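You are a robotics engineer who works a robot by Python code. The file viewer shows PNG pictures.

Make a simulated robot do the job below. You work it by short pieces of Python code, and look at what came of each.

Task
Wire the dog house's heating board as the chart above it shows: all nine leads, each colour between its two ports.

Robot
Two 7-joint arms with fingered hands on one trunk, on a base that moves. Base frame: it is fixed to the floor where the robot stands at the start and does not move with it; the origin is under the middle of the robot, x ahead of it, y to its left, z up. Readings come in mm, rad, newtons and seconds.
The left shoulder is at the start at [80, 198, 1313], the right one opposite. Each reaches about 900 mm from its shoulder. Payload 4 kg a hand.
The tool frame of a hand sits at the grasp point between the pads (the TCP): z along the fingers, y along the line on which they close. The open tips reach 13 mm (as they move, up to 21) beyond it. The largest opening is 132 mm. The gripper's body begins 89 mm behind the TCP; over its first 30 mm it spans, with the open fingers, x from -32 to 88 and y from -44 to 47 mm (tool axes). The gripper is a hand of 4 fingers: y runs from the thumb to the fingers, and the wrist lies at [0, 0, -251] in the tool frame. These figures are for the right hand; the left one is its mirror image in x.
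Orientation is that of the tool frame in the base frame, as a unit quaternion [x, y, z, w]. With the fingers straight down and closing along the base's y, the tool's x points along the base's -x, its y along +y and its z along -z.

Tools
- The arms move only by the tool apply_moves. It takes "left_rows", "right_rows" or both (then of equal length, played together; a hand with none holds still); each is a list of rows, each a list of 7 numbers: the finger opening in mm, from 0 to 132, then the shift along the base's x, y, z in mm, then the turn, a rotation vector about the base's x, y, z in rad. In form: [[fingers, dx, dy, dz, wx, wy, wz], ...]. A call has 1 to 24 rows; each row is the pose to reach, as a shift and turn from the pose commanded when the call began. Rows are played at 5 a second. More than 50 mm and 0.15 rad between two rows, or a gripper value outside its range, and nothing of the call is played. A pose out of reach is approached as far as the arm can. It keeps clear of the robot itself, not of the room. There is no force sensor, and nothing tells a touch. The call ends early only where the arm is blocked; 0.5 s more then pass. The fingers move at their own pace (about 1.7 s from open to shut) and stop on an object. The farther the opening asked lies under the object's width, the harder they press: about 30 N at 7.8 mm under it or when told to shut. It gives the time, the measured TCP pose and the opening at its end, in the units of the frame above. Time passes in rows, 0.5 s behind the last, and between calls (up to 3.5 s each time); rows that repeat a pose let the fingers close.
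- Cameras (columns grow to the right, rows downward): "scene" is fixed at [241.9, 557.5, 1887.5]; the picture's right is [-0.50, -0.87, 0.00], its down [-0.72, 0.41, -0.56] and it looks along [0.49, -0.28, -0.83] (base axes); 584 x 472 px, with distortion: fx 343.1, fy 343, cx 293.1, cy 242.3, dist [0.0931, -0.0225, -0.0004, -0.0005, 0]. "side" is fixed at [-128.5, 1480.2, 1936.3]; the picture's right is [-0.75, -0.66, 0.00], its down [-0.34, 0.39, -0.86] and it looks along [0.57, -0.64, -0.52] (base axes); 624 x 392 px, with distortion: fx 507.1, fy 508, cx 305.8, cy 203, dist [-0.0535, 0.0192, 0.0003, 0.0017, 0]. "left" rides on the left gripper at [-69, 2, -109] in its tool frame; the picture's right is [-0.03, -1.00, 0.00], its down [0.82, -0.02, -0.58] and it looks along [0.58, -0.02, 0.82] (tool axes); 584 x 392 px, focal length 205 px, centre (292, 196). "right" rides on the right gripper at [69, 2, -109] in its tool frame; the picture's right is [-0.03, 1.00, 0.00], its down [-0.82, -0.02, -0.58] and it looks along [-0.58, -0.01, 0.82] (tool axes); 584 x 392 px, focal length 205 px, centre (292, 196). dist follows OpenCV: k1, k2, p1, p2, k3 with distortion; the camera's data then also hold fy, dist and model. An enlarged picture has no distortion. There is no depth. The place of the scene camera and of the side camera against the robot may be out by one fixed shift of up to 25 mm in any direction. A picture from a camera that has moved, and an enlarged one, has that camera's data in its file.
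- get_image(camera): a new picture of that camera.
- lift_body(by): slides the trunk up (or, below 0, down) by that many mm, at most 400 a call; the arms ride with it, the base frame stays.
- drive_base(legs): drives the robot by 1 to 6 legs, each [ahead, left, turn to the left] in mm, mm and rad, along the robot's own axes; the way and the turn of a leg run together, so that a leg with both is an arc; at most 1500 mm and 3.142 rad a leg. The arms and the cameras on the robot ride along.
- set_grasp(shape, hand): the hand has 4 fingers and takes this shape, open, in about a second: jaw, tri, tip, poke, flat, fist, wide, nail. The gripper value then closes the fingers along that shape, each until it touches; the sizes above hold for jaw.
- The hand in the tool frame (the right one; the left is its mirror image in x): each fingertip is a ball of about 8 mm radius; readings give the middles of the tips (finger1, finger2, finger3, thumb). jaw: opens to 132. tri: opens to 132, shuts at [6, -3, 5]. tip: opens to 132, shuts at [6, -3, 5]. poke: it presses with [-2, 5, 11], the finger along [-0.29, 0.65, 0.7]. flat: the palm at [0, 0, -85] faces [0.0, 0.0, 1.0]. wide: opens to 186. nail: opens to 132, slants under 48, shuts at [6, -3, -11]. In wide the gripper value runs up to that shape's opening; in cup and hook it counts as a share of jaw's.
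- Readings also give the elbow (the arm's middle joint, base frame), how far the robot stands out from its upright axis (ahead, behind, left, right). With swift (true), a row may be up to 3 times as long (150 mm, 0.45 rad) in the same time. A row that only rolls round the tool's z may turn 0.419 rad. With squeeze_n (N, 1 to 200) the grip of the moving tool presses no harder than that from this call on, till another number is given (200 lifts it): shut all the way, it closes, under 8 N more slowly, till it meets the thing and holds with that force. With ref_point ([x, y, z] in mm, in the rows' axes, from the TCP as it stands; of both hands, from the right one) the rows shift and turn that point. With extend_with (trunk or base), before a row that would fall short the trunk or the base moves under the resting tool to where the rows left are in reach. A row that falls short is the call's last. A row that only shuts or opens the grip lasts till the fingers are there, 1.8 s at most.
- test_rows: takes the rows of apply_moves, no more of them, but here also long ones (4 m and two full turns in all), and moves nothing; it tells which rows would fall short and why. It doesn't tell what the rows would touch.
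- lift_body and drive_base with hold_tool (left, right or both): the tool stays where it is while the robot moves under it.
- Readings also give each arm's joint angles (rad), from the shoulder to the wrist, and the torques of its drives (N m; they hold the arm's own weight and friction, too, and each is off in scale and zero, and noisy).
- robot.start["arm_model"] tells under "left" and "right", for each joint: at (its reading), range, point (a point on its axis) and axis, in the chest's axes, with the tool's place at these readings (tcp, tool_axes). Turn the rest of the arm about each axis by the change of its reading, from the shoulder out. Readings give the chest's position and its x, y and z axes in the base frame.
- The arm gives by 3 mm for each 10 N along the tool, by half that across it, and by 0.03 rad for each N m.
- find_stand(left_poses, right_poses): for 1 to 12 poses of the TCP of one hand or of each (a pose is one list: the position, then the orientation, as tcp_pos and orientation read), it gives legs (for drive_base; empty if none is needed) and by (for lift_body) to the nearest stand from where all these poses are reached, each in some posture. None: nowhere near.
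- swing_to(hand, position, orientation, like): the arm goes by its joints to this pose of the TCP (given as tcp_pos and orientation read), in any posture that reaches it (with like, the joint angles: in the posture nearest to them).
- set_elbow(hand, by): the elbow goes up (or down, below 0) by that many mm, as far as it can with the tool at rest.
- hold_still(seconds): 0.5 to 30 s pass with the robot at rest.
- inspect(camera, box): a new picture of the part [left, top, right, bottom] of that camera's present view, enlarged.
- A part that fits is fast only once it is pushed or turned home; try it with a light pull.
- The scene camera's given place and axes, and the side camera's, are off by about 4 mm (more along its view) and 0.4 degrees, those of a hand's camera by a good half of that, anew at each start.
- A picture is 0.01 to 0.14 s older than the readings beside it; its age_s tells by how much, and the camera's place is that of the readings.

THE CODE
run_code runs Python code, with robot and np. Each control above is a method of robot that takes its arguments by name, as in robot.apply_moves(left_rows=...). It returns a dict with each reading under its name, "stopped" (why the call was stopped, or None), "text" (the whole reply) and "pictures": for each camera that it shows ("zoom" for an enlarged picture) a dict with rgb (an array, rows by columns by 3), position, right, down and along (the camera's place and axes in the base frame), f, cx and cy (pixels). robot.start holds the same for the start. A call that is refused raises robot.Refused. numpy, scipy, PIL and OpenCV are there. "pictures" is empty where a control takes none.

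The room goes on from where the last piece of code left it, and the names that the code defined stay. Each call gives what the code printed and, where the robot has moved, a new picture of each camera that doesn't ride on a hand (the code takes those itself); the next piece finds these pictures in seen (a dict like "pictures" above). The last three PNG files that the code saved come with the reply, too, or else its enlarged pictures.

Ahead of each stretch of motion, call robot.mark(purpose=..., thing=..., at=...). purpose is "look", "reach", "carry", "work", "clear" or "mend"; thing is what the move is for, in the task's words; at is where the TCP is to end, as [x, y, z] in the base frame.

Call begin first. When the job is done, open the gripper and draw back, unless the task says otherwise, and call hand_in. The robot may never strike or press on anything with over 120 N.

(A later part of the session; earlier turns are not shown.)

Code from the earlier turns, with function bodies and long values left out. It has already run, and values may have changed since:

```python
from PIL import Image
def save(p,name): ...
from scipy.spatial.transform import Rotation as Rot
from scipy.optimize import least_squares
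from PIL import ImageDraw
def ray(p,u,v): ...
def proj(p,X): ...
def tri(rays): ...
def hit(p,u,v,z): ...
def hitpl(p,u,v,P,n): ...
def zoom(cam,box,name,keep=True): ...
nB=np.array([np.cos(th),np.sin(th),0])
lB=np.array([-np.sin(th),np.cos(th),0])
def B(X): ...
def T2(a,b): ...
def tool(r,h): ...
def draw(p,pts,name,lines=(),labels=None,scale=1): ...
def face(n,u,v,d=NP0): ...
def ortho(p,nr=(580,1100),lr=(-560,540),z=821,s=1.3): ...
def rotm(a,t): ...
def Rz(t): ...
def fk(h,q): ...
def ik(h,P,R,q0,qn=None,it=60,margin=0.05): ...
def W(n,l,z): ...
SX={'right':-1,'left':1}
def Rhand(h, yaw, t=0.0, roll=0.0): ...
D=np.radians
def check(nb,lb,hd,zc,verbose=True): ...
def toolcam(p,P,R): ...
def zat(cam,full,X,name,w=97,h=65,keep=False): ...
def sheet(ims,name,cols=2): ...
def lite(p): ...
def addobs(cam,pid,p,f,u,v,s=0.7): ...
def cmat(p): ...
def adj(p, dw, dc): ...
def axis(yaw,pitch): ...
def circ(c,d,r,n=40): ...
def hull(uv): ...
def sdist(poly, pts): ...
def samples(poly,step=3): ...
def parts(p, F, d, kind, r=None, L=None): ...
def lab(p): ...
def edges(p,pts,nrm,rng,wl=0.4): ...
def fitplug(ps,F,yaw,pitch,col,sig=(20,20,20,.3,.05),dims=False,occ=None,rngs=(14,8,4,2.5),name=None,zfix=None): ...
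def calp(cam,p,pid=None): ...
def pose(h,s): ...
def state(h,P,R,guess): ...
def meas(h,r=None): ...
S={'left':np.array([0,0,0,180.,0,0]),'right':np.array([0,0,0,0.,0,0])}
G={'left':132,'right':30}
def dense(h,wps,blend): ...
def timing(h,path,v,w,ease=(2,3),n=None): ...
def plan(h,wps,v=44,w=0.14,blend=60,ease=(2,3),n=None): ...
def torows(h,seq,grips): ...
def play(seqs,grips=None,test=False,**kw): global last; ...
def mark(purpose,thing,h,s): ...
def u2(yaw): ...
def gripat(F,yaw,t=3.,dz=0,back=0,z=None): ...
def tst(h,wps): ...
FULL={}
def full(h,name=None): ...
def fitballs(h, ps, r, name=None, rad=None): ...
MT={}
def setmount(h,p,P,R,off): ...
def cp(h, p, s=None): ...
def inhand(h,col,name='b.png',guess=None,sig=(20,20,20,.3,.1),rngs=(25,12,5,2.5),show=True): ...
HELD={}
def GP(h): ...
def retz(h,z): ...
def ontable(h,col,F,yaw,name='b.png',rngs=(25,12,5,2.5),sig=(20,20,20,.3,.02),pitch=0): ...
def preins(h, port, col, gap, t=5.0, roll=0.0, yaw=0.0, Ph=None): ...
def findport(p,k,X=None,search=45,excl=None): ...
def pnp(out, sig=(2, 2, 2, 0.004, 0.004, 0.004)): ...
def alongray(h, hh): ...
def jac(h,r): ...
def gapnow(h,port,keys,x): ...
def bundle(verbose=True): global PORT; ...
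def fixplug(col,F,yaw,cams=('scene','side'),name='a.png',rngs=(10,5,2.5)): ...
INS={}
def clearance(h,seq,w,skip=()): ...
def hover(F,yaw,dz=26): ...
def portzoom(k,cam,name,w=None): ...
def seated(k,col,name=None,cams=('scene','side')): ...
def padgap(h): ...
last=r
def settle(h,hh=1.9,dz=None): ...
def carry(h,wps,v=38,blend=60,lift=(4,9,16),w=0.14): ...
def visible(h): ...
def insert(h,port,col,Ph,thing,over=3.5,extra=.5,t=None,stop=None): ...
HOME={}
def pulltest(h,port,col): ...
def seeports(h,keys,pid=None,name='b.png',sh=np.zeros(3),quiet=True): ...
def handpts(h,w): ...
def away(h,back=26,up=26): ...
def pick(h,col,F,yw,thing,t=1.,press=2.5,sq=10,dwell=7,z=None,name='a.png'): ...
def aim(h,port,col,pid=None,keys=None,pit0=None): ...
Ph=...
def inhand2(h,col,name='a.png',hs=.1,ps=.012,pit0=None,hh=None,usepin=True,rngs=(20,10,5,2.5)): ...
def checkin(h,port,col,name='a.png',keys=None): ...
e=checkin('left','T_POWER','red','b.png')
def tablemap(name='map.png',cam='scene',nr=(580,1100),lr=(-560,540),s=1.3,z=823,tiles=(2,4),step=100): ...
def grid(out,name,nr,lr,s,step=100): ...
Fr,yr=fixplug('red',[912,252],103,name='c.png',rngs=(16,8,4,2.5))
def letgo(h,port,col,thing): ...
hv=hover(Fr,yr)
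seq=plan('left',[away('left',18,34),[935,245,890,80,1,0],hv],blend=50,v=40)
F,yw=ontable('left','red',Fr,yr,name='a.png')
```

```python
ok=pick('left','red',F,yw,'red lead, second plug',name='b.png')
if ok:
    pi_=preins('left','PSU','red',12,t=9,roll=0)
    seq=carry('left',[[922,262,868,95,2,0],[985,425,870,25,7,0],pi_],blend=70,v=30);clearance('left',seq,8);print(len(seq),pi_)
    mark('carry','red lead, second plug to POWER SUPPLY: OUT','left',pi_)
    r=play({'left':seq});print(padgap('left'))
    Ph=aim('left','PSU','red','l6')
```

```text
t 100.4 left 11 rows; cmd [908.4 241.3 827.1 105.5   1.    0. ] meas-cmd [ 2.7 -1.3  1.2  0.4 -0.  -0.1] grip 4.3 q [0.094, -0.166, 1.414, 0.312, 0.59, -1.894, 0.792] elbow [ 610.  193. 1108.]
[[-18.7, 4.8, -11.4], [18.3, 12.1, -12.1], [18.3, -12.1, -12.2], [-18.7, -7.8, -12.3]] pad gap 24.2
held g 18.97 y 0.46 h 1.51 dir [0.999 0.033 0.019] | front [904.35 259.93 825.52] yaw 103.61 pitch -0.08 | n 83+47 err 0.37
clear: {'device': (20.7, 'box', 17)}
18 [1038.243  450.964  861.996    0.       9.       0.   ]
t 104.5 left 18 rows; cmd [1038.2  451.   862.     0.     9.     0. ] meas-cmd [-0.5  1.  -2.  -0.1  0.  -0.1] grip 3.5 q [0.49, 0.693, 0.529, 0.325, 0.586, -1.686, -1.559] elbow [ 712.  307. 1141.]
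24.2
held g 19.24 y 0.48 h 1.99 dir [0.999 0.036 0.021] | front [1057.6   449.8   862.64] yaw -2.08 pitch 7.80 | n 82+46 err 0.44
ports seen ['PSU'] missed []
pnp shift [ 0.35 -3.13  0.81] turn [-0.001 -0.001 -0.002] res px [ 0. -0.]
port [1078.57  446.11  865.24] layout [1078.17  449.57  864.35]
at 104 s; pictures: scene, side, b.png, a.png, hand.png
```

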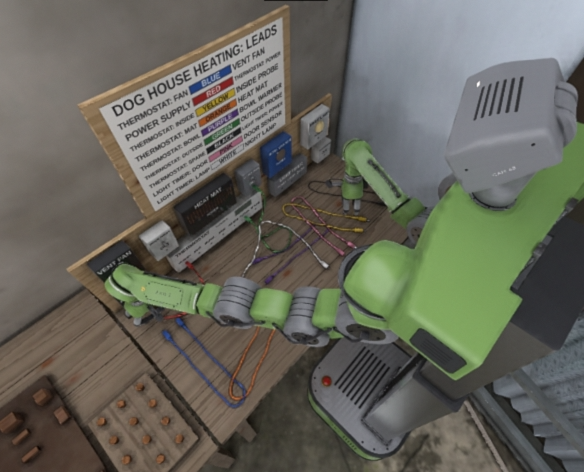

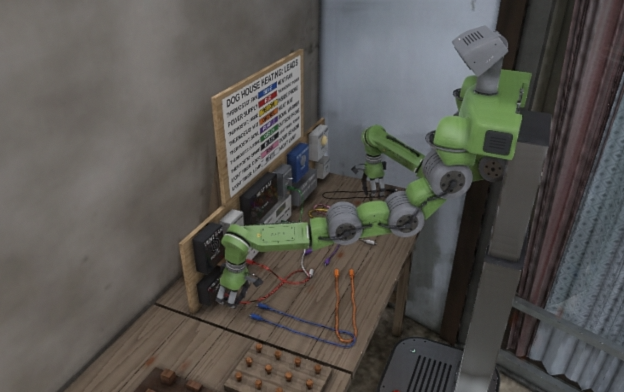

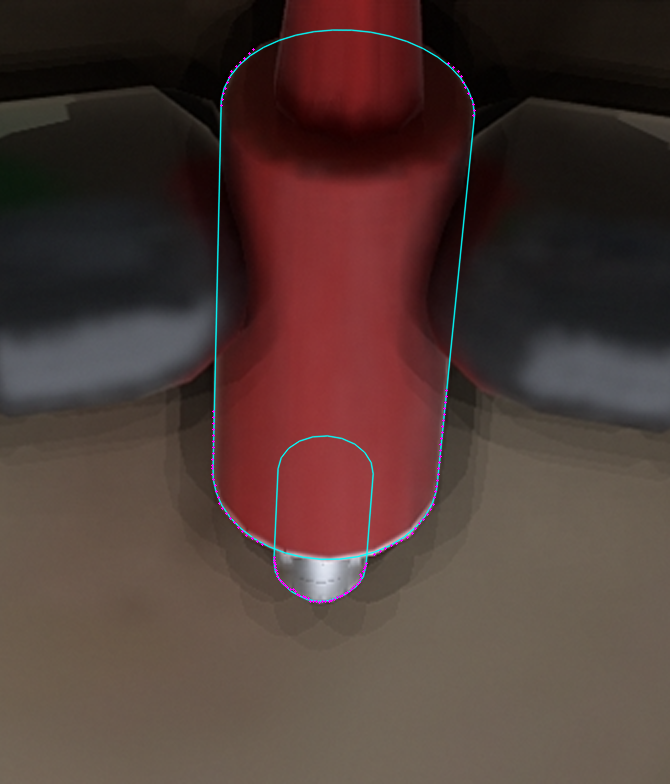

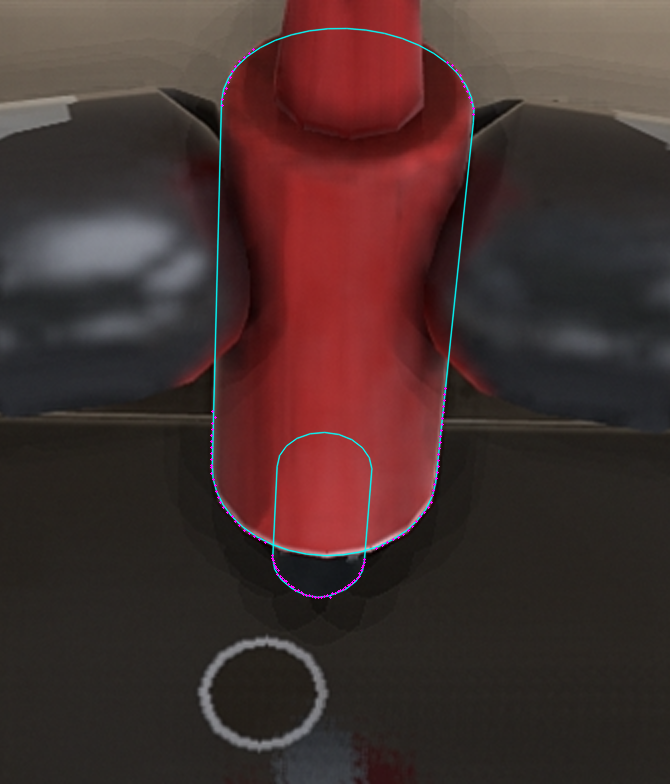

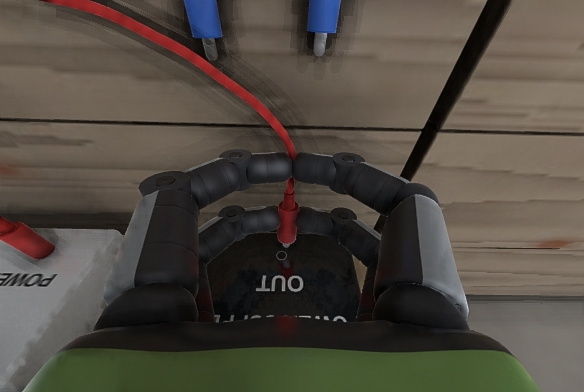

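```python
def labelshift(h,name='c.png'):
    pass
r=insert('left','PSU','red',Ph,'red lead, second plug into POWER SUPPLY: OUT',over=4)
e=checkin('left','PSU','red','b.png')
zoom('side',[205,265,275,320],'c')
```

```text
gap 12.1 misalign 7.8 deg first step [ 5.  -4.4  1.6  2.1  0.   0. ]
clear: {'device': (-0.2, 'box', 0)}
t 106.4 left 8 rows; cmd [1063.   446.6  867.7    2.1    9.     0. ] meas-cmd [-7.4  0.3 -3.6 -0.2 -0.3 -0.1] grip 3.3 q [0.464, 0.855, 0.367, 0.269, 0.548, -1.616, -1.527] elbow [ 733.  312. 1158.]
[-4.06, 33.29, 14.38, 8.96, 1.71, 4.49, -0.05] short of home by 3.4
held g 17.64 y 0.48 h 1.89 dir [0.998 0.011 0.066] | front [1080.88  446.55  867.45] yaw 1.46 pitch 5.19 | n 78+0 err 0.42
ports seen [] missed []
at 106 s; pictures: scene, side, b.png, c.png
```

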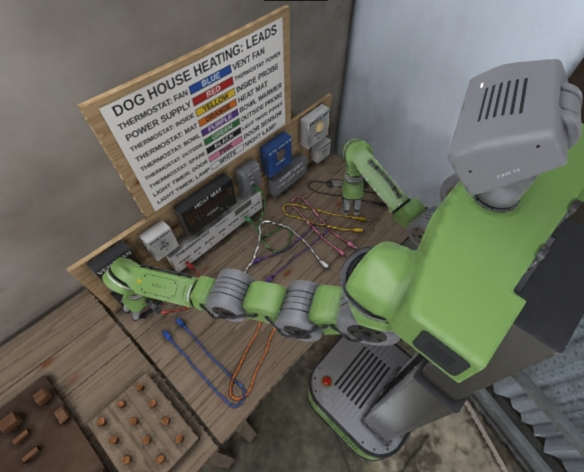

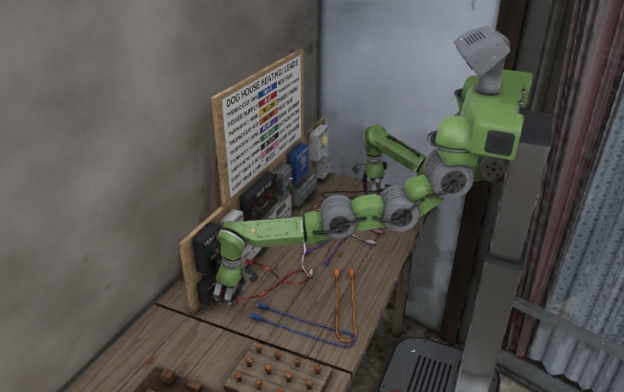

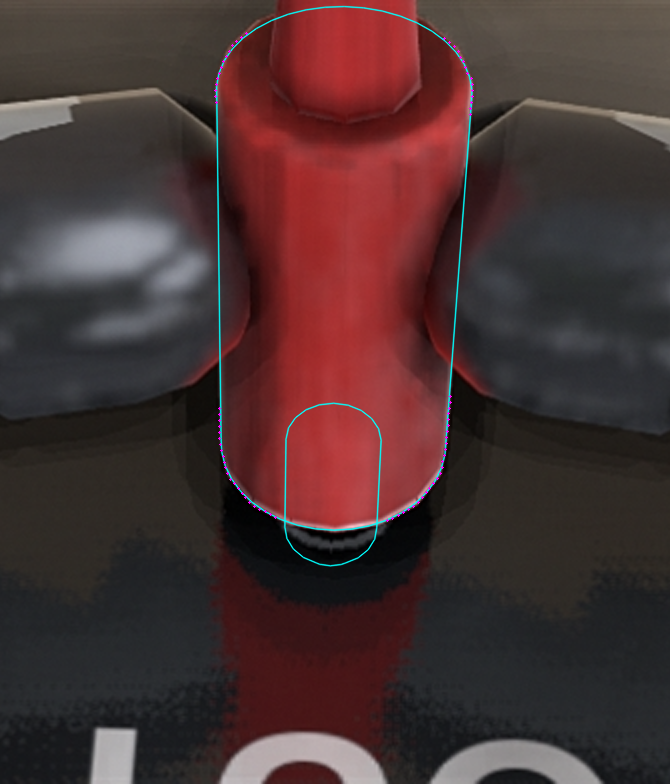

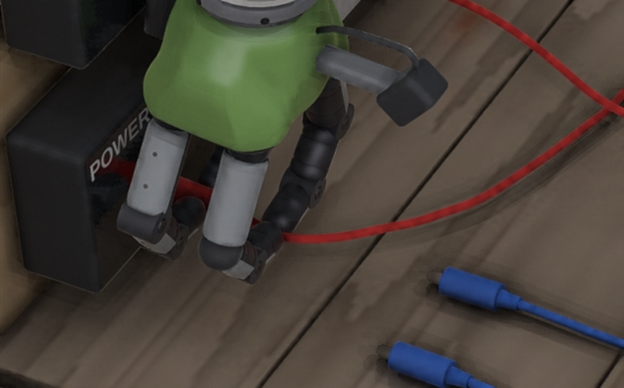

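```python
c=S['left']+[0,.5,3,0,0,0]
r=play({'left':plan('left',[c],v=1.1,ease=(0,0))});print(r['left_joint torques'],'short of home by',round(HOME['left'][0]-meas('left')[0],1))
e=checkin('left','PSU','red','b.png')
```

```text
t 107.3 left 3 rows; cmd [1063.   447.1  870.7    2.1    9.     0. ] meas-cmd [-2.9 -0.  -4.  -0.2 -0.2 -0.2] grip 2.7 q [0.464, 0.862, 0.368, 0.265, 0.552, -1.62, -1.525] elbow [ 735.  309. 1162.]
[-2.17, 31.7, 13.22, 7.55, 0.88, 2.72, -0.02] short of home by -1.1
held g 17.22 y 0.41 h 2.02 dir [0.986 0.013 0.169] | front [1080.55  447.08  868.51] yaw 1.34 pitch -0.73 | n 69+0 err 0.25
ports seen [] missed []
at 107 s; pictures: scene, side, b.png
```

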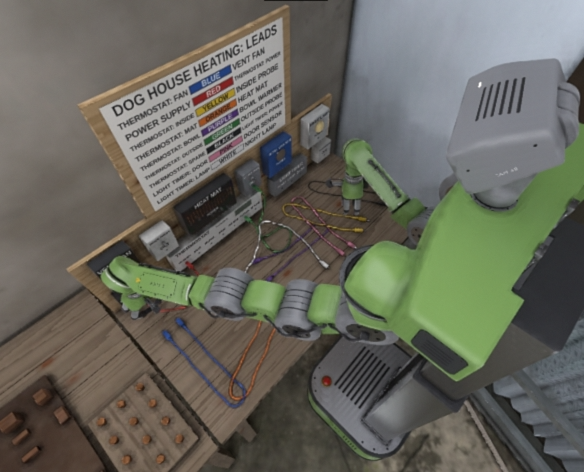

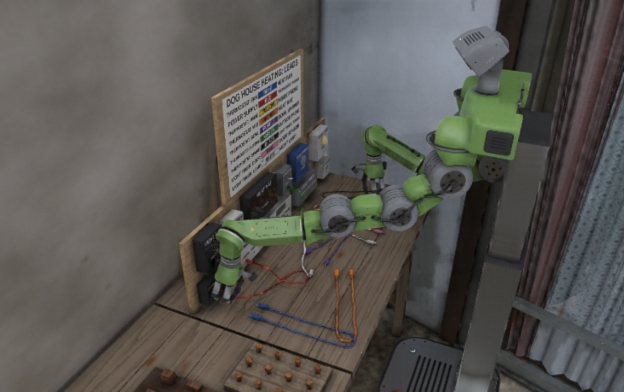

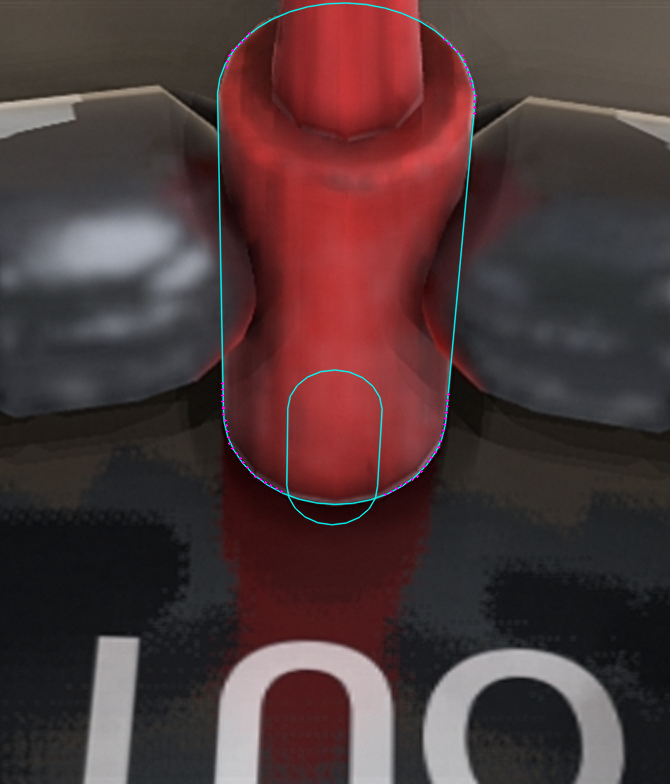

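```python
HOME['left']=HOME['left']+[.5,.3,1.5,0,0,0]
pulltest('left','PSU','red')
tablemap('map.png');tablemap('b.png',cam='side',nr=(700,1050),lr=(-160,330),s=2.4,tiles=(2,2),step=50)
```

```text
t 108.0 left 2 rows; cmd [1057.3  446.9  869.2    2.1    9.     0. ] meas-cmd [ 0.7 -1.  -2.6 -0.2 -0.2 -0.1] grip 2.6 q [0.466, 0.82, 0.419, 0.276, 0.56, -1.639, -1.518] elbow [ 733.  310. 1159.]
torques [0.36, 27.27, 10.43, 6.32, 0.11, 0.0, 0.04] hand against home -1.5
held g 17.59 y 0.19 h 2.04 dir [0.983 0.012 0.182] | front [1075.2   447.12  866.75] yaw 1.39 pitch -1.49 | n 65+0 err 0.28
ports seen [] missed []
at 108 s; pictures: scene, side, a.png, map.png, b.png
```

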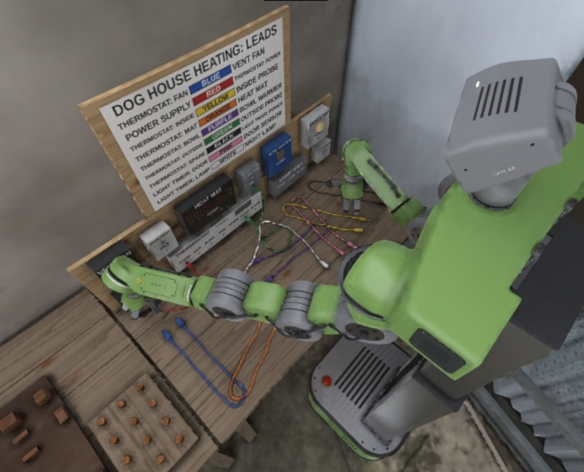

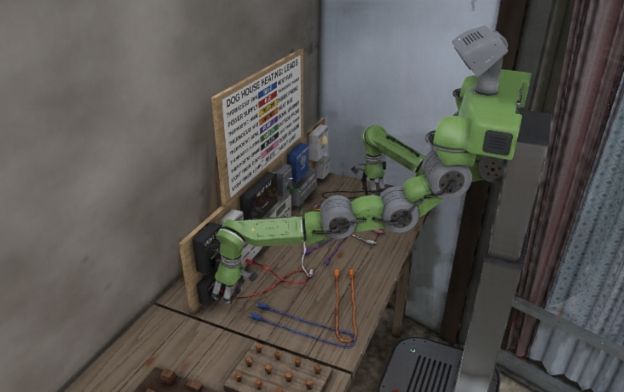

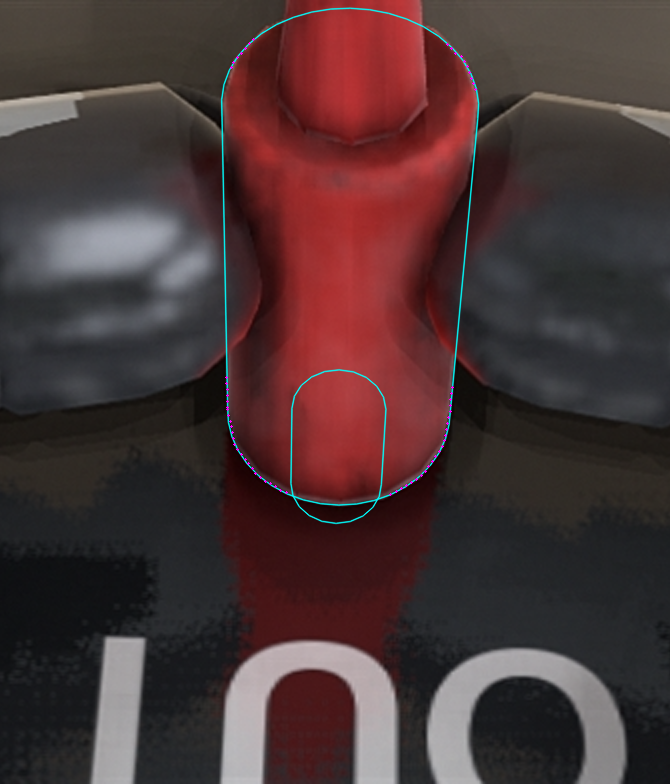

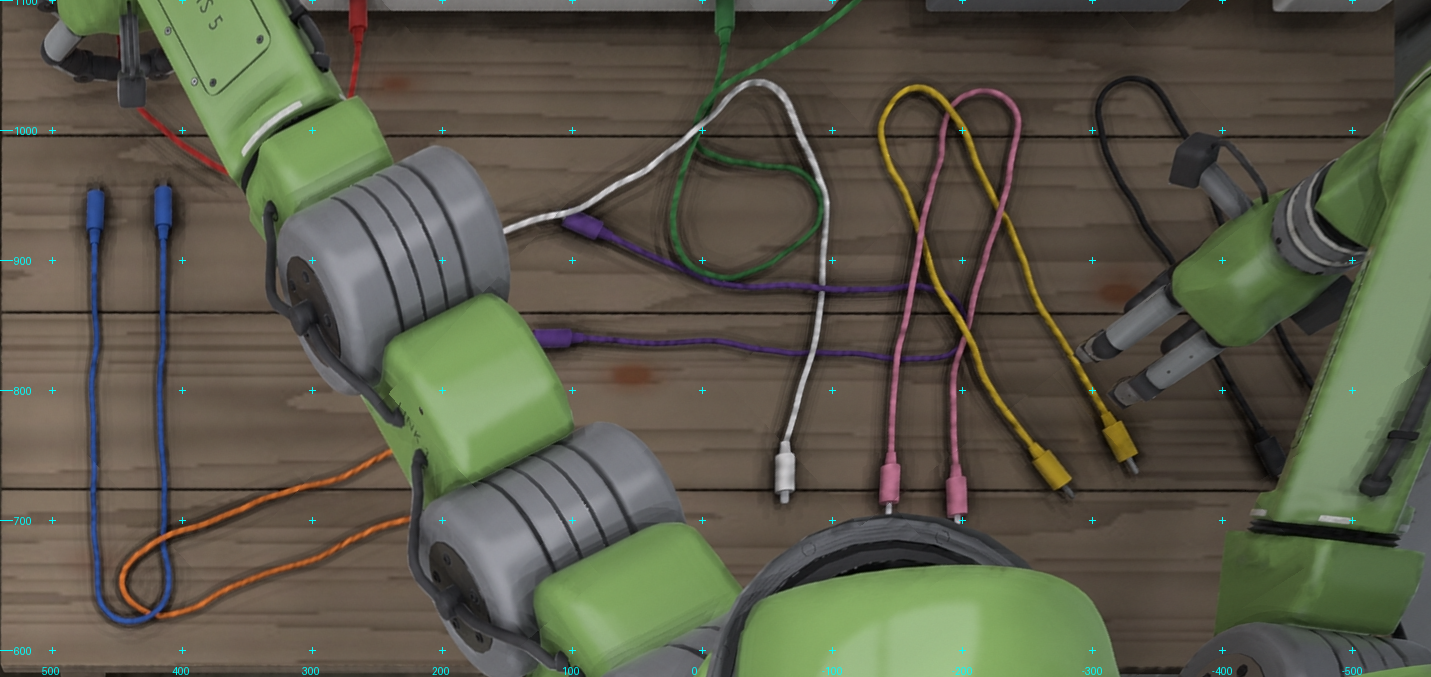

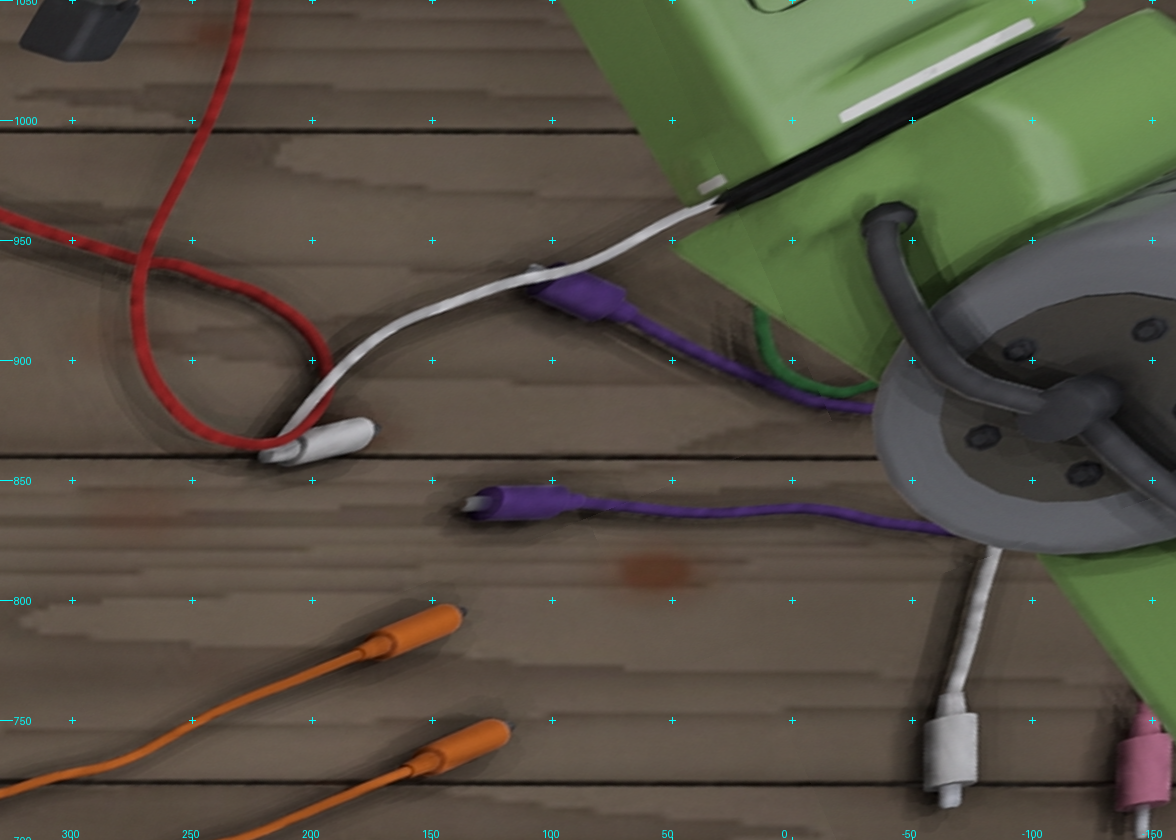

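```python
def family(h,s,zc=None,dn=0,dl=0,tz=-11.4):
    r=last;C=np.array(r['chest position'])+dn*nB+dl*lB;Rc=np.array(r['chest axes']).T
    if zc: C[2]=zc
    R=Rhand(h,*D(s[3:]));P=W(*s[:3])-R@np.array([18.*SX[h],0,tz]);out=[]
    for q4 in (.3,.6,.9,1.2,1.5,1.8,2.1):
        q0=np.array(last[h+'_joint angles']);q0[3]=q4;q0[6]=np.clip(-.8+D(s[3])*(1 if h=='left' else -1),-2.8,2.8)
        f=lambda y:(lambda p,Rr,*_:np.r_[(Rc.T@(P-C)-p)/200,Rot.from_matrix(Rc.T@R@Rr.T).as_rotvec()])(*fk(h,np.r_[y[:3],q4,y[3:]]))
        sol=least_squares(f,np.delete(q0,3));q=np.r_[sol.x[:3],q4,sol.x[3:]]
        if sol.cost<1e-6:
            pts=fk(h,q)[2]@Rc.T+C;print('   ',q.round(2),'J3',B(pts[2]).round(0),'J4',B(pts[3]).round(0))
print(last['chest position'],last['right_joint angles'],last['trunk travel left (down, up)'])
for s in ([725,-196,828,-180,1,0],[725,-196,856,-180,1,0],[1058,-461,867,0,6,12]):
    for zc in (1292,1350): print(s,zc);family('right',np.array(s,float),zc)
```

```text
[378.0, 98.9, 1292.6] [0.12, -0.744, 1.658, 1.004, 0.988, -2.546, 1.73] [-702.0, 138.0]
[725, -196, 828, -180, 1, 0] 1292
    [-0.08 -1.31  2.3   0.3   0.46 -1.56  2.11] J3 [ 305. -230. 1249.] J4 [ 465. -218. 1187.]
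    [-0.08 -1.27  2.08  0.6   0.52 -1.71  2.17] J3 [ 307. -230. 1243.] J4 [ 453. -219. 1153.]
    [-0.08 -1.15  1.8   0.9   0.61 -1.9   2.26] J3 [ 314. -229. 1223.] J4 [ 444. -219. 1111.]
    [-0.08 -0.96  1.46  1.2   0.73 -2.12  2.38] J3 [ 330. -228. 1196.] J4 [ 441. -220. 1065.]
    [-0.08 -0.74  1.08  1.5   0.88 -2.36  2.53] J3 [ 355. -226. 1168.] J4 [ 444. -219. 1021.]
    [-0.08 -4.01  3.24  1.8   0.34 -1.23  1.99] J3 [ 595. -208. 1401.] J4 [ 504. -215. 1255.]
    [-0.08 -4.29  3.27  2.1   0.36 -1.29  2.01] J3 [ 620. -206. 1362.] J4 [ 496. -215. 1243.]
[725, -196, 828, -180, 1, 0] 1350
    [-0.08 -1.11  2.04  0.3   0.43 -1.48  2.08] J3 [ 317. -229. 1276.] J4 [ 473. -217. 1204.]
    [-0.08 -1.08  1.82  0.6   0.49 -1.62  2.13] J3 [ 319. -229. 1271.] J4 [ 459. -218. 1172.]
    [-0.08 -0.98  1.55  0.9   0.56 -1.79  2.21] J3 [ 328. -228. 1257.] J4 [ 448. -219. 1135.]
    [-0.08 -0.82  1.22  1.2   0.65 -1.97  2.3 ] J3 [ 344. -227. 1236.] J4 [ 442. -219. 1095.]
    [-0.08 -0.62  0.84  1.5   0.75 -2.16  2.4 ] J3 [ 369. -225. 1214.] J4 [ 441. -220. 1058.]
    [-0.08 -4.33  3.48  1.8   0.31 -1.13  1.96] J3 [ 623. -206. 1412.] J4 [ 521. -213. 1274.]
    [-0.08 -4.61  3.54  2.1   0.34 -1.23  1.99] J3 [ 634. -205. 1367.] J4 [ 504. -215. 1255.]
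[725, -196, 856, -180, 1, 0] 1292
    [-0.08 -1.42  2.43  0.3   0.47 -1.58  2.12] J3 [ 301. -230. 1268.] J4 [ 462. -218. 1209.]
    [-0.08 -1.38  2.21  0.6   0.54 -1.74  2.18] J3 [ 303. -230. 1260.] J4 [ 451. -219. 1173.]
    [-0.08 -1.23  1.91  0.9   0.64 -1.95  2.28] J3 [ 309. -230. 1236.] J4 [ 443. -219. 1128.]
    [-0.08 -1.02  1.56  1.2   0.77 -2.19  2.42] J3 [ 324. -229. 1205.] J4 [ 441. -220. 1079.]
    [-0.08 -0.78  1.18  1.5   0.96 -2.47  2.61] J3 [ 350. -227. 1173.] J4 [ 448. -219. 1032.]
    [-0.08 -0.51  0.75  1.8   1.27 -2.83  2.92] J3 [ 385. -224. 1146.] J4 [ 459. -218.  991.]
    [-0.08 -4.13  3.16  2.1   0.38 -1.35  2.03] J3 [ 607. -207. 1384.] J4 [ 489. -216. 1260.]
[725, -196, 856, -180, 1, 0] 1350
    [-0.08 -1.2   2.16  0.3   0.44 -1.52  2.09] J3 [ 311. -230. 1290.] J4 [ 469. -217. 1223.]
    [-0.08 -1.17  1.95  0.6   0.51 -1.67  2.15] J3 [ 313. -230. 1285.] J4 [ 456. -218. 1190.]
    [-0.08 -1.06  1.67  0.9   0.59 -1.85  2.23] J3 [ 321. -229. 1268.] J4 [ 446. -219. 1151.]
    [-0.08 -0.89  1.34  1.2   0.69 -2.04  2.33] J3 [ 337. -228. 1245.] J4 [ 441. -220. 1109.]
    [-0.08 -0.68  0.96  1.5   0.81 -2.25  2.46] J3 [ 362. -226. 1220.] J4 [ 442. -219. 1068.]
    [-0.08 -4.18  3.36  1.8   0.32 -1.17  1.97] J3 [ 611. -206. 1436.] J4 [ 514. -214. 1294.]
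    [-0.08 -4.45  3.4   2.1   0.35 -1.25  1.99] J3 [ 629. -205. 1393.] J4 [ 501. -215. 1279.]
[1058, -461, 867, 0, 6, 12] 1292
[1058, -461, 867, 0, 6, 12] 1350
at 108 s; pictures: none, as the robot has not moved
```

```python
r=letgo('left','PSU','red','red lead, second plug')
seq=plan('left',[away('left',18,34),[930,400,915,0,3,0]],blend=40,v=40);clearance('left',seq,22,skip=['PSU'])
mark('clear','red lead, second plug','left',seq[-1])
r=play({'left':seq})
robot.mark(purpose='reach',thing='yellow lead, plug that lies over the pink lead',at=[float(x) for x in W(745,-265,860)])
r=robot.drive_base(legs=[[-16.,-110.,0.]],hold_tool='right');last=r;print(r['text'])
for h in S: S[h]=meas(h);print(h,S[h])
print(B(r['chest position']))
sheet(seated('PSU','red')+seated('T_POWER','red'),'c.png',4);tablemap()
```

```text
t 109.4 left 3 rows; cmd [1058.8  446.9  869.2    2.1    9.     0. ] meas-cmd [ 0.1 -0.7 -0.6 -0.3  0.1 -0. ] grip 22.4 q [0.464, 0.831, 0.407, 0.274, 0.557, -1.634, -1.52] elbow [ 734.  309. 1158.]
clear: {'device': (8.8, 'box', 0)}
t 111.2 left 6 rows; cmd [930. 400. 915.   0.   3.   0.] meas-cmd [ 0.7 -1.8  0.4 -0.1  0.3  0.1] grip 22.4 q [0.476, 0.033, 1.244, 0.55, 0.815, -2.22, -1.25] elbow [ 623.  261. 1112.]
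t: 114.5
left_tcp_pos: [768.1, 544.0, 901.1]
left_orientation: [0.988, 0.15, 0.027, -0.005]
left_grip_width: 22.4
left_shape: nail
left_fingertips: [[-18.1, 19.0, -10.3], [18.1, 19.1, -11.0], [18.2, -19.2, -10.3], [-19.2, -19.2, -11.4]]
left_joint angles: [0.476, 0.035, 1.244, 0.548, 0.817, -2.222, -1.25]
left_joint torques: [0.35, 17.51, 10.32, 5.4, -0.18, -0.06, -0.02]
left_elbow: [536.8, 324.7, 1114.9]
right_tcp_pos: [839.1, -13.3, 912.1]
right_orientation: [0.869, 0.494, -0.022, 0.01]
right_grip_width: 29.2
right_shape: tip
right_fingertips: [[18.0, 22.9, 5.4], [-18.1, 22.7, 4.6], [-17.4, -23.0, 4.9], [18.0, -22.5, 5.0]]
right_joint angles: [-0.194, -0.658, 1.682, 0.864, 0.965, -2.501, 2.012]
right_joint torques: [1.05, 9.81, 11.58, 6.19, 0.03, -0.02, 0.12]
right_elbow: [576.6, -147.8, 1104.3]
trunk travel left (down, up): [-703.0, 137.0]
robot x, y, heading: [392.3, -11.0, 0.294]
stands out: [561.0, 275.0, 489.0, 279.0]
chest position: [393.7, -11.0, 1292.9]
chest axes: [[0.9548, 0.2973, -0.0018], [-0.2973, 0.9548, -0.0005], [0.0016, 0.001, 1.0]]
left [912.923 289.523 913.471  -0.121   3.146   0.102]
right [ 783.189 -275.607  907.972 -138.161    2.759   -0.25 ]
[ 372.419 -128.159 1292.9  ]
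at 114 s; pictures: scene, side, c.png, map.png
```

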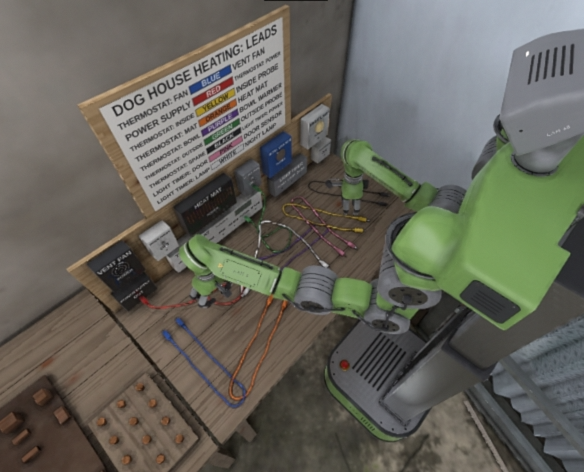

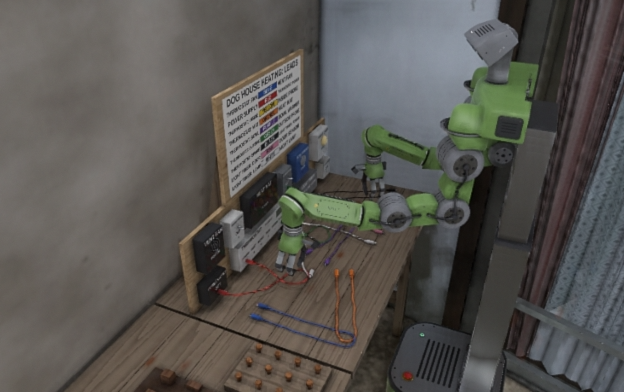

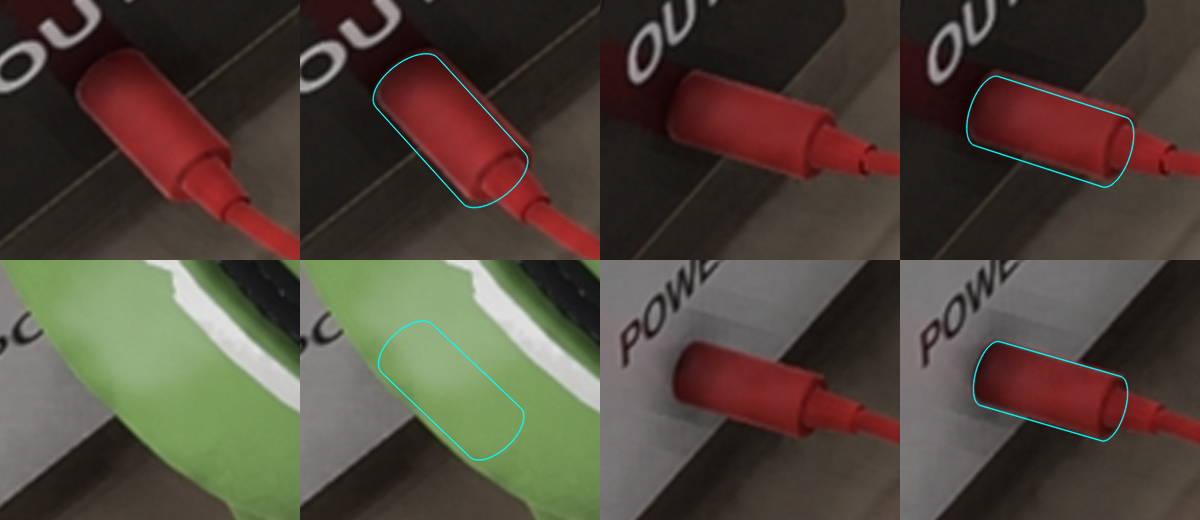

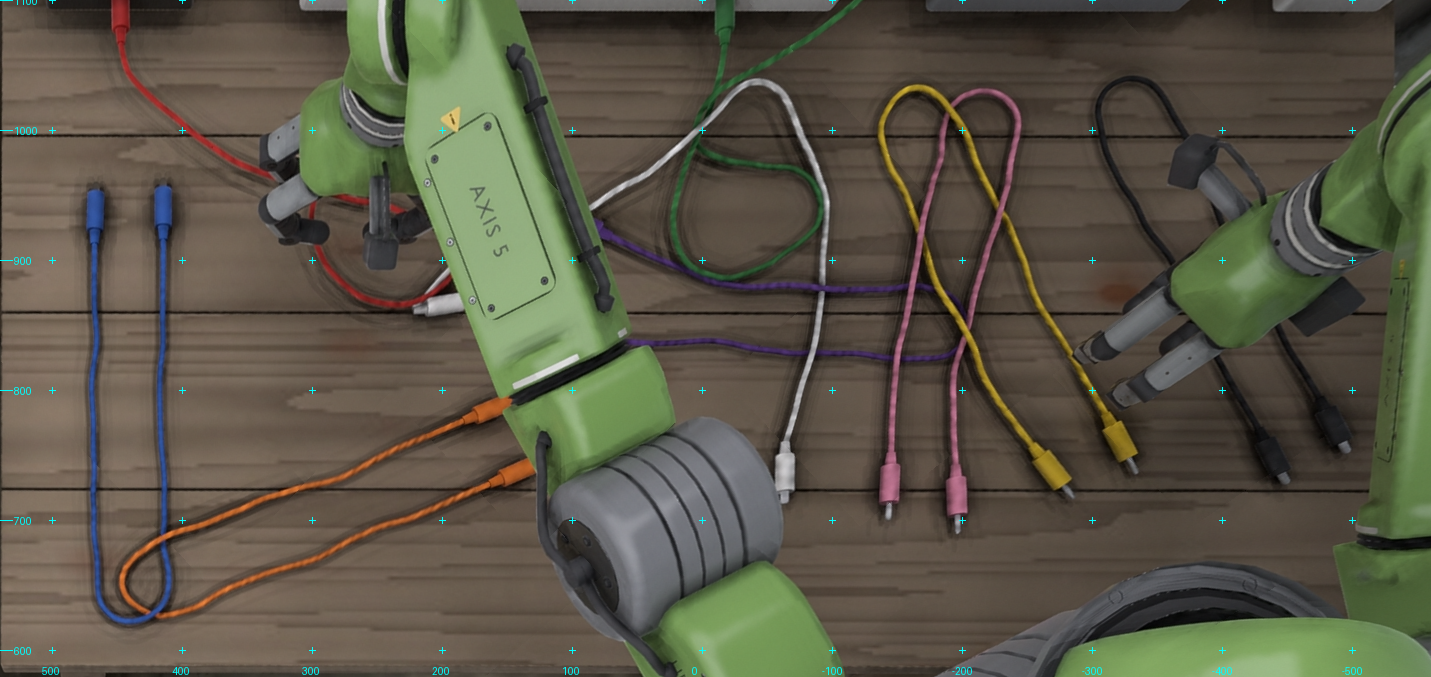

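```python
bundle()
P,R=tool(last,'right');full('right')
bz=[calp('right',zat('right',FULL['right'],P+R@np.array(f),'bz%d'%i)) for i,f in enumerate(last['right_fingertips'])]
o=fitballs('right',bz,last,'a.png')
off=np.mean([R.T@(x[:3]-P)-np.array(f) for (x,_,_),f in zip(o,last['right_fingertips'])],0)
setmount('right',bz[0],P,R,off);print(off,MT['right'],MT['left'])
Fy,yy=fixplug('yellow',[727,-277],-145,cams=('scene',),name='b.png')
```

```text
rms 0.49 plane [1077.233    0.001  864.351  984.51 ] [0.598 0.002 0.488 0.529] shift [-4.15   5.802 -1.712] L [ 1.848  0.778 -0.306  0.     0.002  0.   ] R [ 1.213 -0.323 -2.255 -0.001  0.001 -0.002]
{'PSU': 448.4, 'T_POWER': 272.3, 'T_MAT': 218.3, 'T_BOWL': 164.2, 'T_FAN': 110.2, 'T_INSIDE': 56.1, 'T_OUTSIDE': 2.1, 'T_SPARE': -51.9, 'L_POWER': -198.2, 'L_LAMP': -253.3, 'L_DOOR': -308.4, 'DOORS': -459.3, 'VENT': 440.4, 'INPROBE': 307.6, 'HEATMAT': 122.3, 'OUTPROBE': -58.0, 'BOWLW': -198.2, 'NIGHT': -409.0}
0 [19.02 23.66  5.74] r 7.74 [18.0, 22.9, 5.4] 60
1 [-17.36  23.63   5.02] r 7.71 [-18.1, 22.7, 4.6] 53
2 [-17.45 -21.77   5.15] r 7.83 [-17.4, -23.0, 4.9] 53
3 [ 18.9  -22.4    5.43] r 8.03 [18.0, -22.5, 5.0] 66
[0.653 0.758 0.362] [array([  70.239,    3.694, -111.999]), array([[-0.024, -0.816, -0.577],
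       [ 1.   , -0.019, -0.014],
       [ 0.   , -0.577,  0.817]])] [array([ -68.695,    0.115, -109.303]), array([[-0.024,  0.816,  0.578],
       [-1.   , -0.019, -0.015],
       [-0.002, -0.578,  0.816]])]
yellow front [ 727.6 -274.   826.3] yaw -141.9 32 0.07
at 114 s; pictures: a.png, b.png
```

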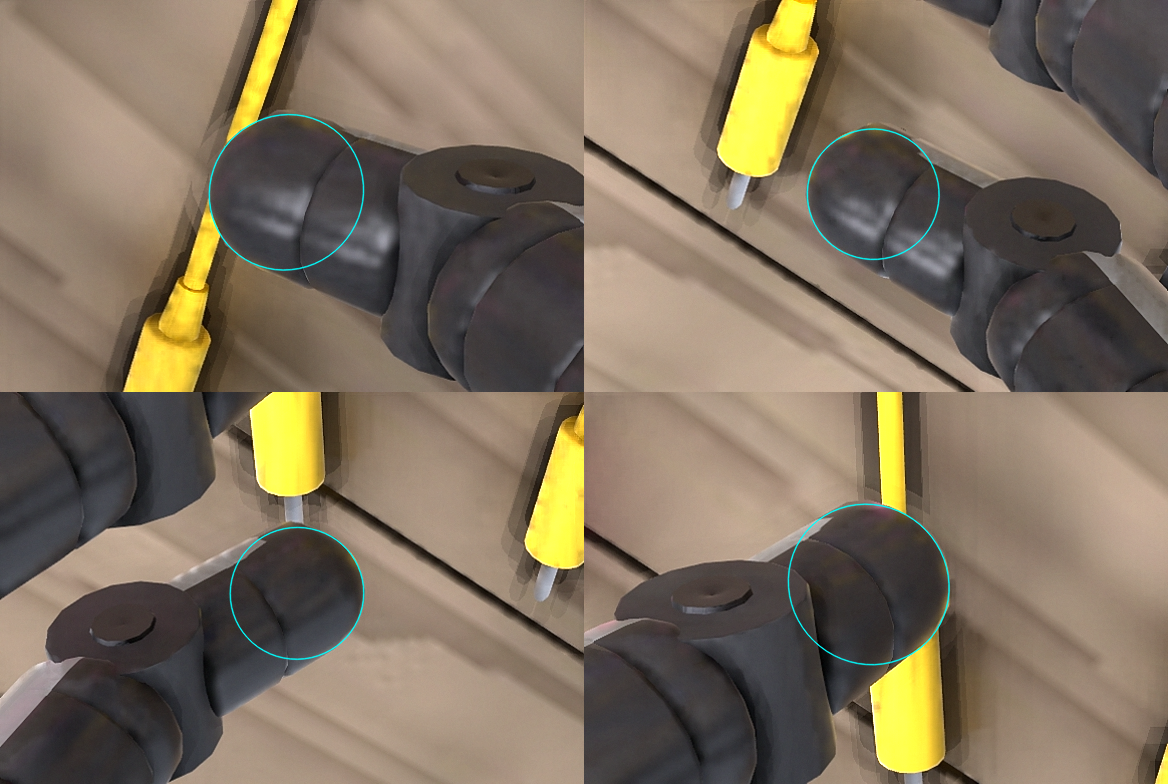

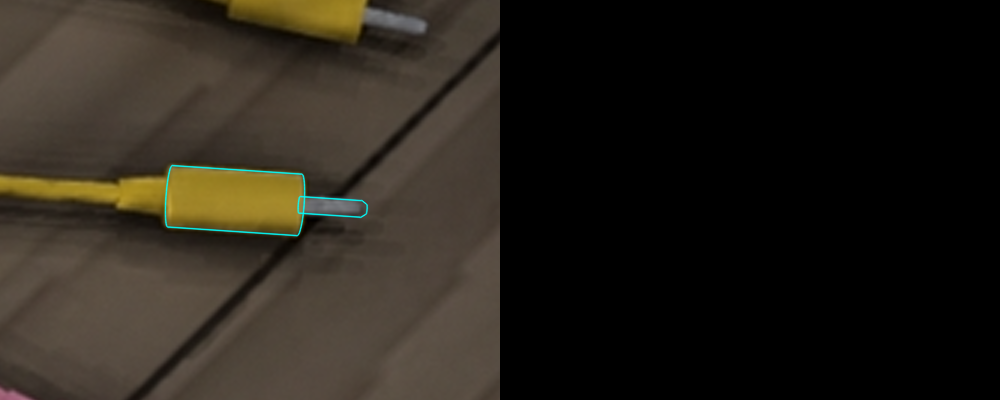

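```python
mark('reach','yellow lead, plug that lies over the pink lead','right',hover(Fy,yy))
r=robot.set_grasp(shape='nail',hand='right');last=r;G['right']=124
retz('right',-11.4);print(S['right'],r['right_joint angles'])
hv=hover(Fy,yy);hi=hv+[0,0,45,0,0,0]
play({'right':plan('right',[hi,hv,hv-[0,0,28,0,0,0],hv,[812,-170,850,-180,1,0],[812,-170,830,-180,1,0],[760,-185,870,-180,1,0],[728,-195,855,-180,1,0],[728,-195,827,-180,1,0]],blend=5)},{'right':22},test=True)
```

```text
[ 783.825 -275.134  924.353 -138.161    2.759   -0.25 ] [-0.194, -0.658, 1.682, 0.864, 0.965, -2.501, 2.012]
14 rows; every row is in reach
right fingertips at the last pose, as now bent (base frame): [[810.0, -27.0, 810.0], [775.0, -38.0, 810.0], [732.0, 102.0, 810.0], [766.0, 112.0, 810.0]]
at 115 s; pictures: scene, side
```

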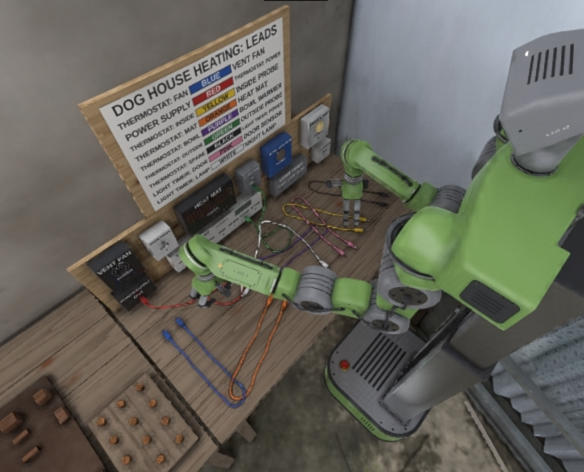

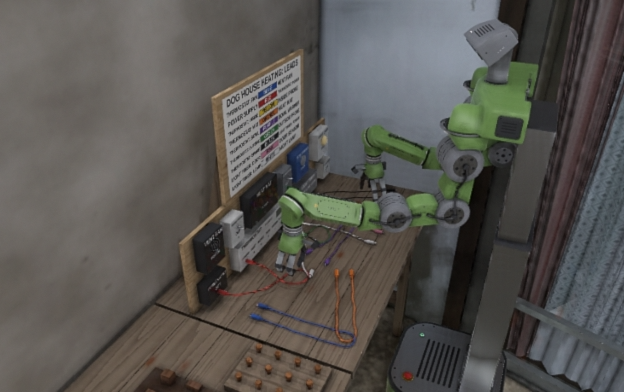

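```python
seq=plan('right',[hi+[5,-2,0,0,0,0],hv],v=11,blend=25,ease=(2,2));print(len(seq),seq[:,2].round(0))
r=play({'right':seq},{'right':22},squeeze_n=10);print(r['right_fingertips'])
F,yw=ontable('right','yellow',Fy,yy,name='a.png');full('right','hand.png')
```

```text
10 [922. 917. 911. 904. 896. 887. 877. 867. 858. 854.]
t 117.9 right 10 rows; cmd [ 743.4 -261.6  854.3 -141.9    1.     0. ] meas-cmd [ 1.7 -0.4  2.6  0.1  0.1 -0.1] grip 22.6 q [-0.246, -0.81, 1.506, 1.091, 0.812, -2.264, 1.963] elbow [ 467. -325. 1066.]
[[18.0, 18.1, -11.4], [-17.6, 18.0, -10.6], [-18.0, -18.4, -10.6], [18.1, -21.1, -10.9]]
plug front [ 725.33 -272.92  824.24] yaw,pitch [-141.97    0.79] 159 0.13
at 118 s; pictures: scene, side, a.png, hand.png
```

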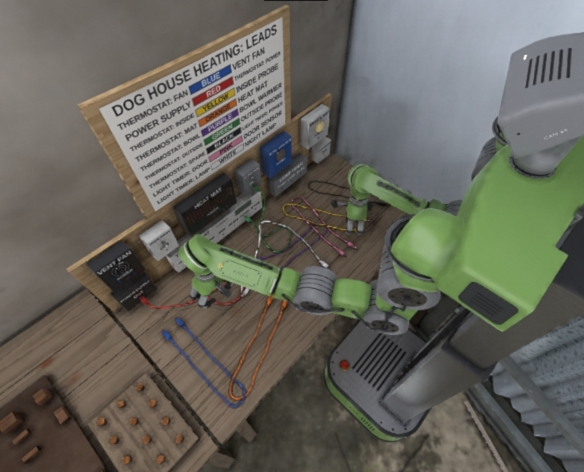

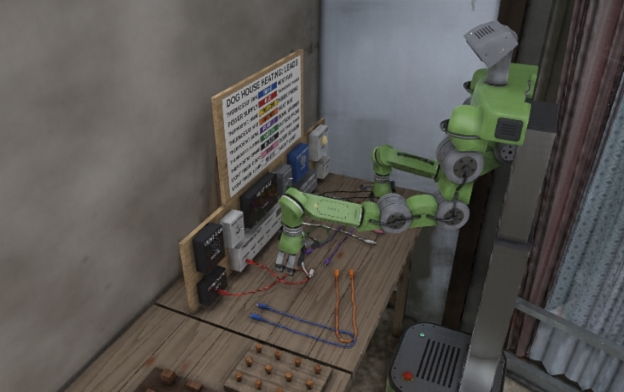

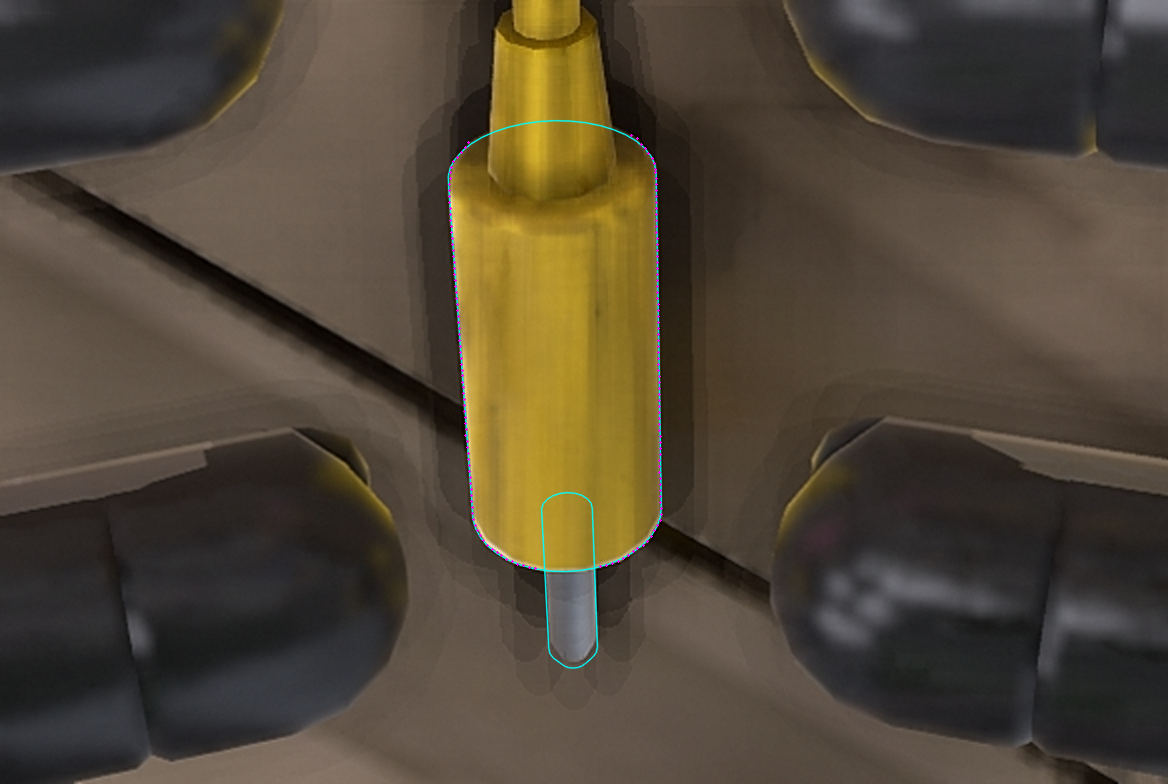

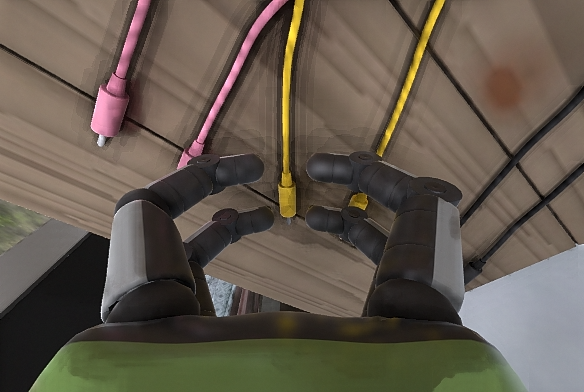

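```python
ok=pick('right','yellow',F,yw,'yellow lead, plug that lies over the pink lead',name='b.png')
if ok:
    tg=np.array([816,-171,835,-176,1,0.])
    seq=carry('right',[[765,-235,868,-152,1,0],[810,-174,866,-174,1,0],tg],blend=30,v=30);print(len(seq))
    mark('carry','yellow plug off the pink lead','right',tg)
    r=play({'right':seq});print(padgap('right'))
    inhand2('right','yellow','a.png',hs=1.5);full('right','hand.png')
```

```text
t 120.9 right 12 rows; cmd [ 741.1 -260.6  823.9 -142.     1.     0. ] meas-cmd [ 0.7 -0.3  3.4  0.3 -0.3  0. ] grip 4.7 q [-0.251, -0.789, 1.421, 1.098, 0.749, -2.161, 1.906] elbow [ 460. -325. 1058.]
[[18.0, 7.1, -11.7], [-18.8, 13.3, -11.8], [-18.0, -11.9, -10.5], [17.6, -7.9, -12.5]] pad gap 25.2
held g 20.30 y 0.31 h 1.39 dir [-0.999  0.039  0.025] | front [ 725.77 -273.98  822.33] yaw -139.73 pitch -0.41 | n 89+50 err 0.41
10
t 123.6 right 10 rows; cmd [ 816. -171.  835. -176.    1.    0.] meas-cmd [0.5 1.  0.4 0.1 0.1 0. ] grip 3.4 q [-0.387, -0.337, 1.403, 0.611, 0.716, -2.087, 2.597] elbow [ 551. -286. 1079.]
24.2
held g 19.53 y 0.25 h 0.77 dir [-0.999  0.04   0.036] | front [ 796.59 -173.38  833.87] yaw -173.73 pitch -1.08 | n 85+60 err 0.35
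at 124 s; pictures: scene, side, b.png, a.png, hand.png
```

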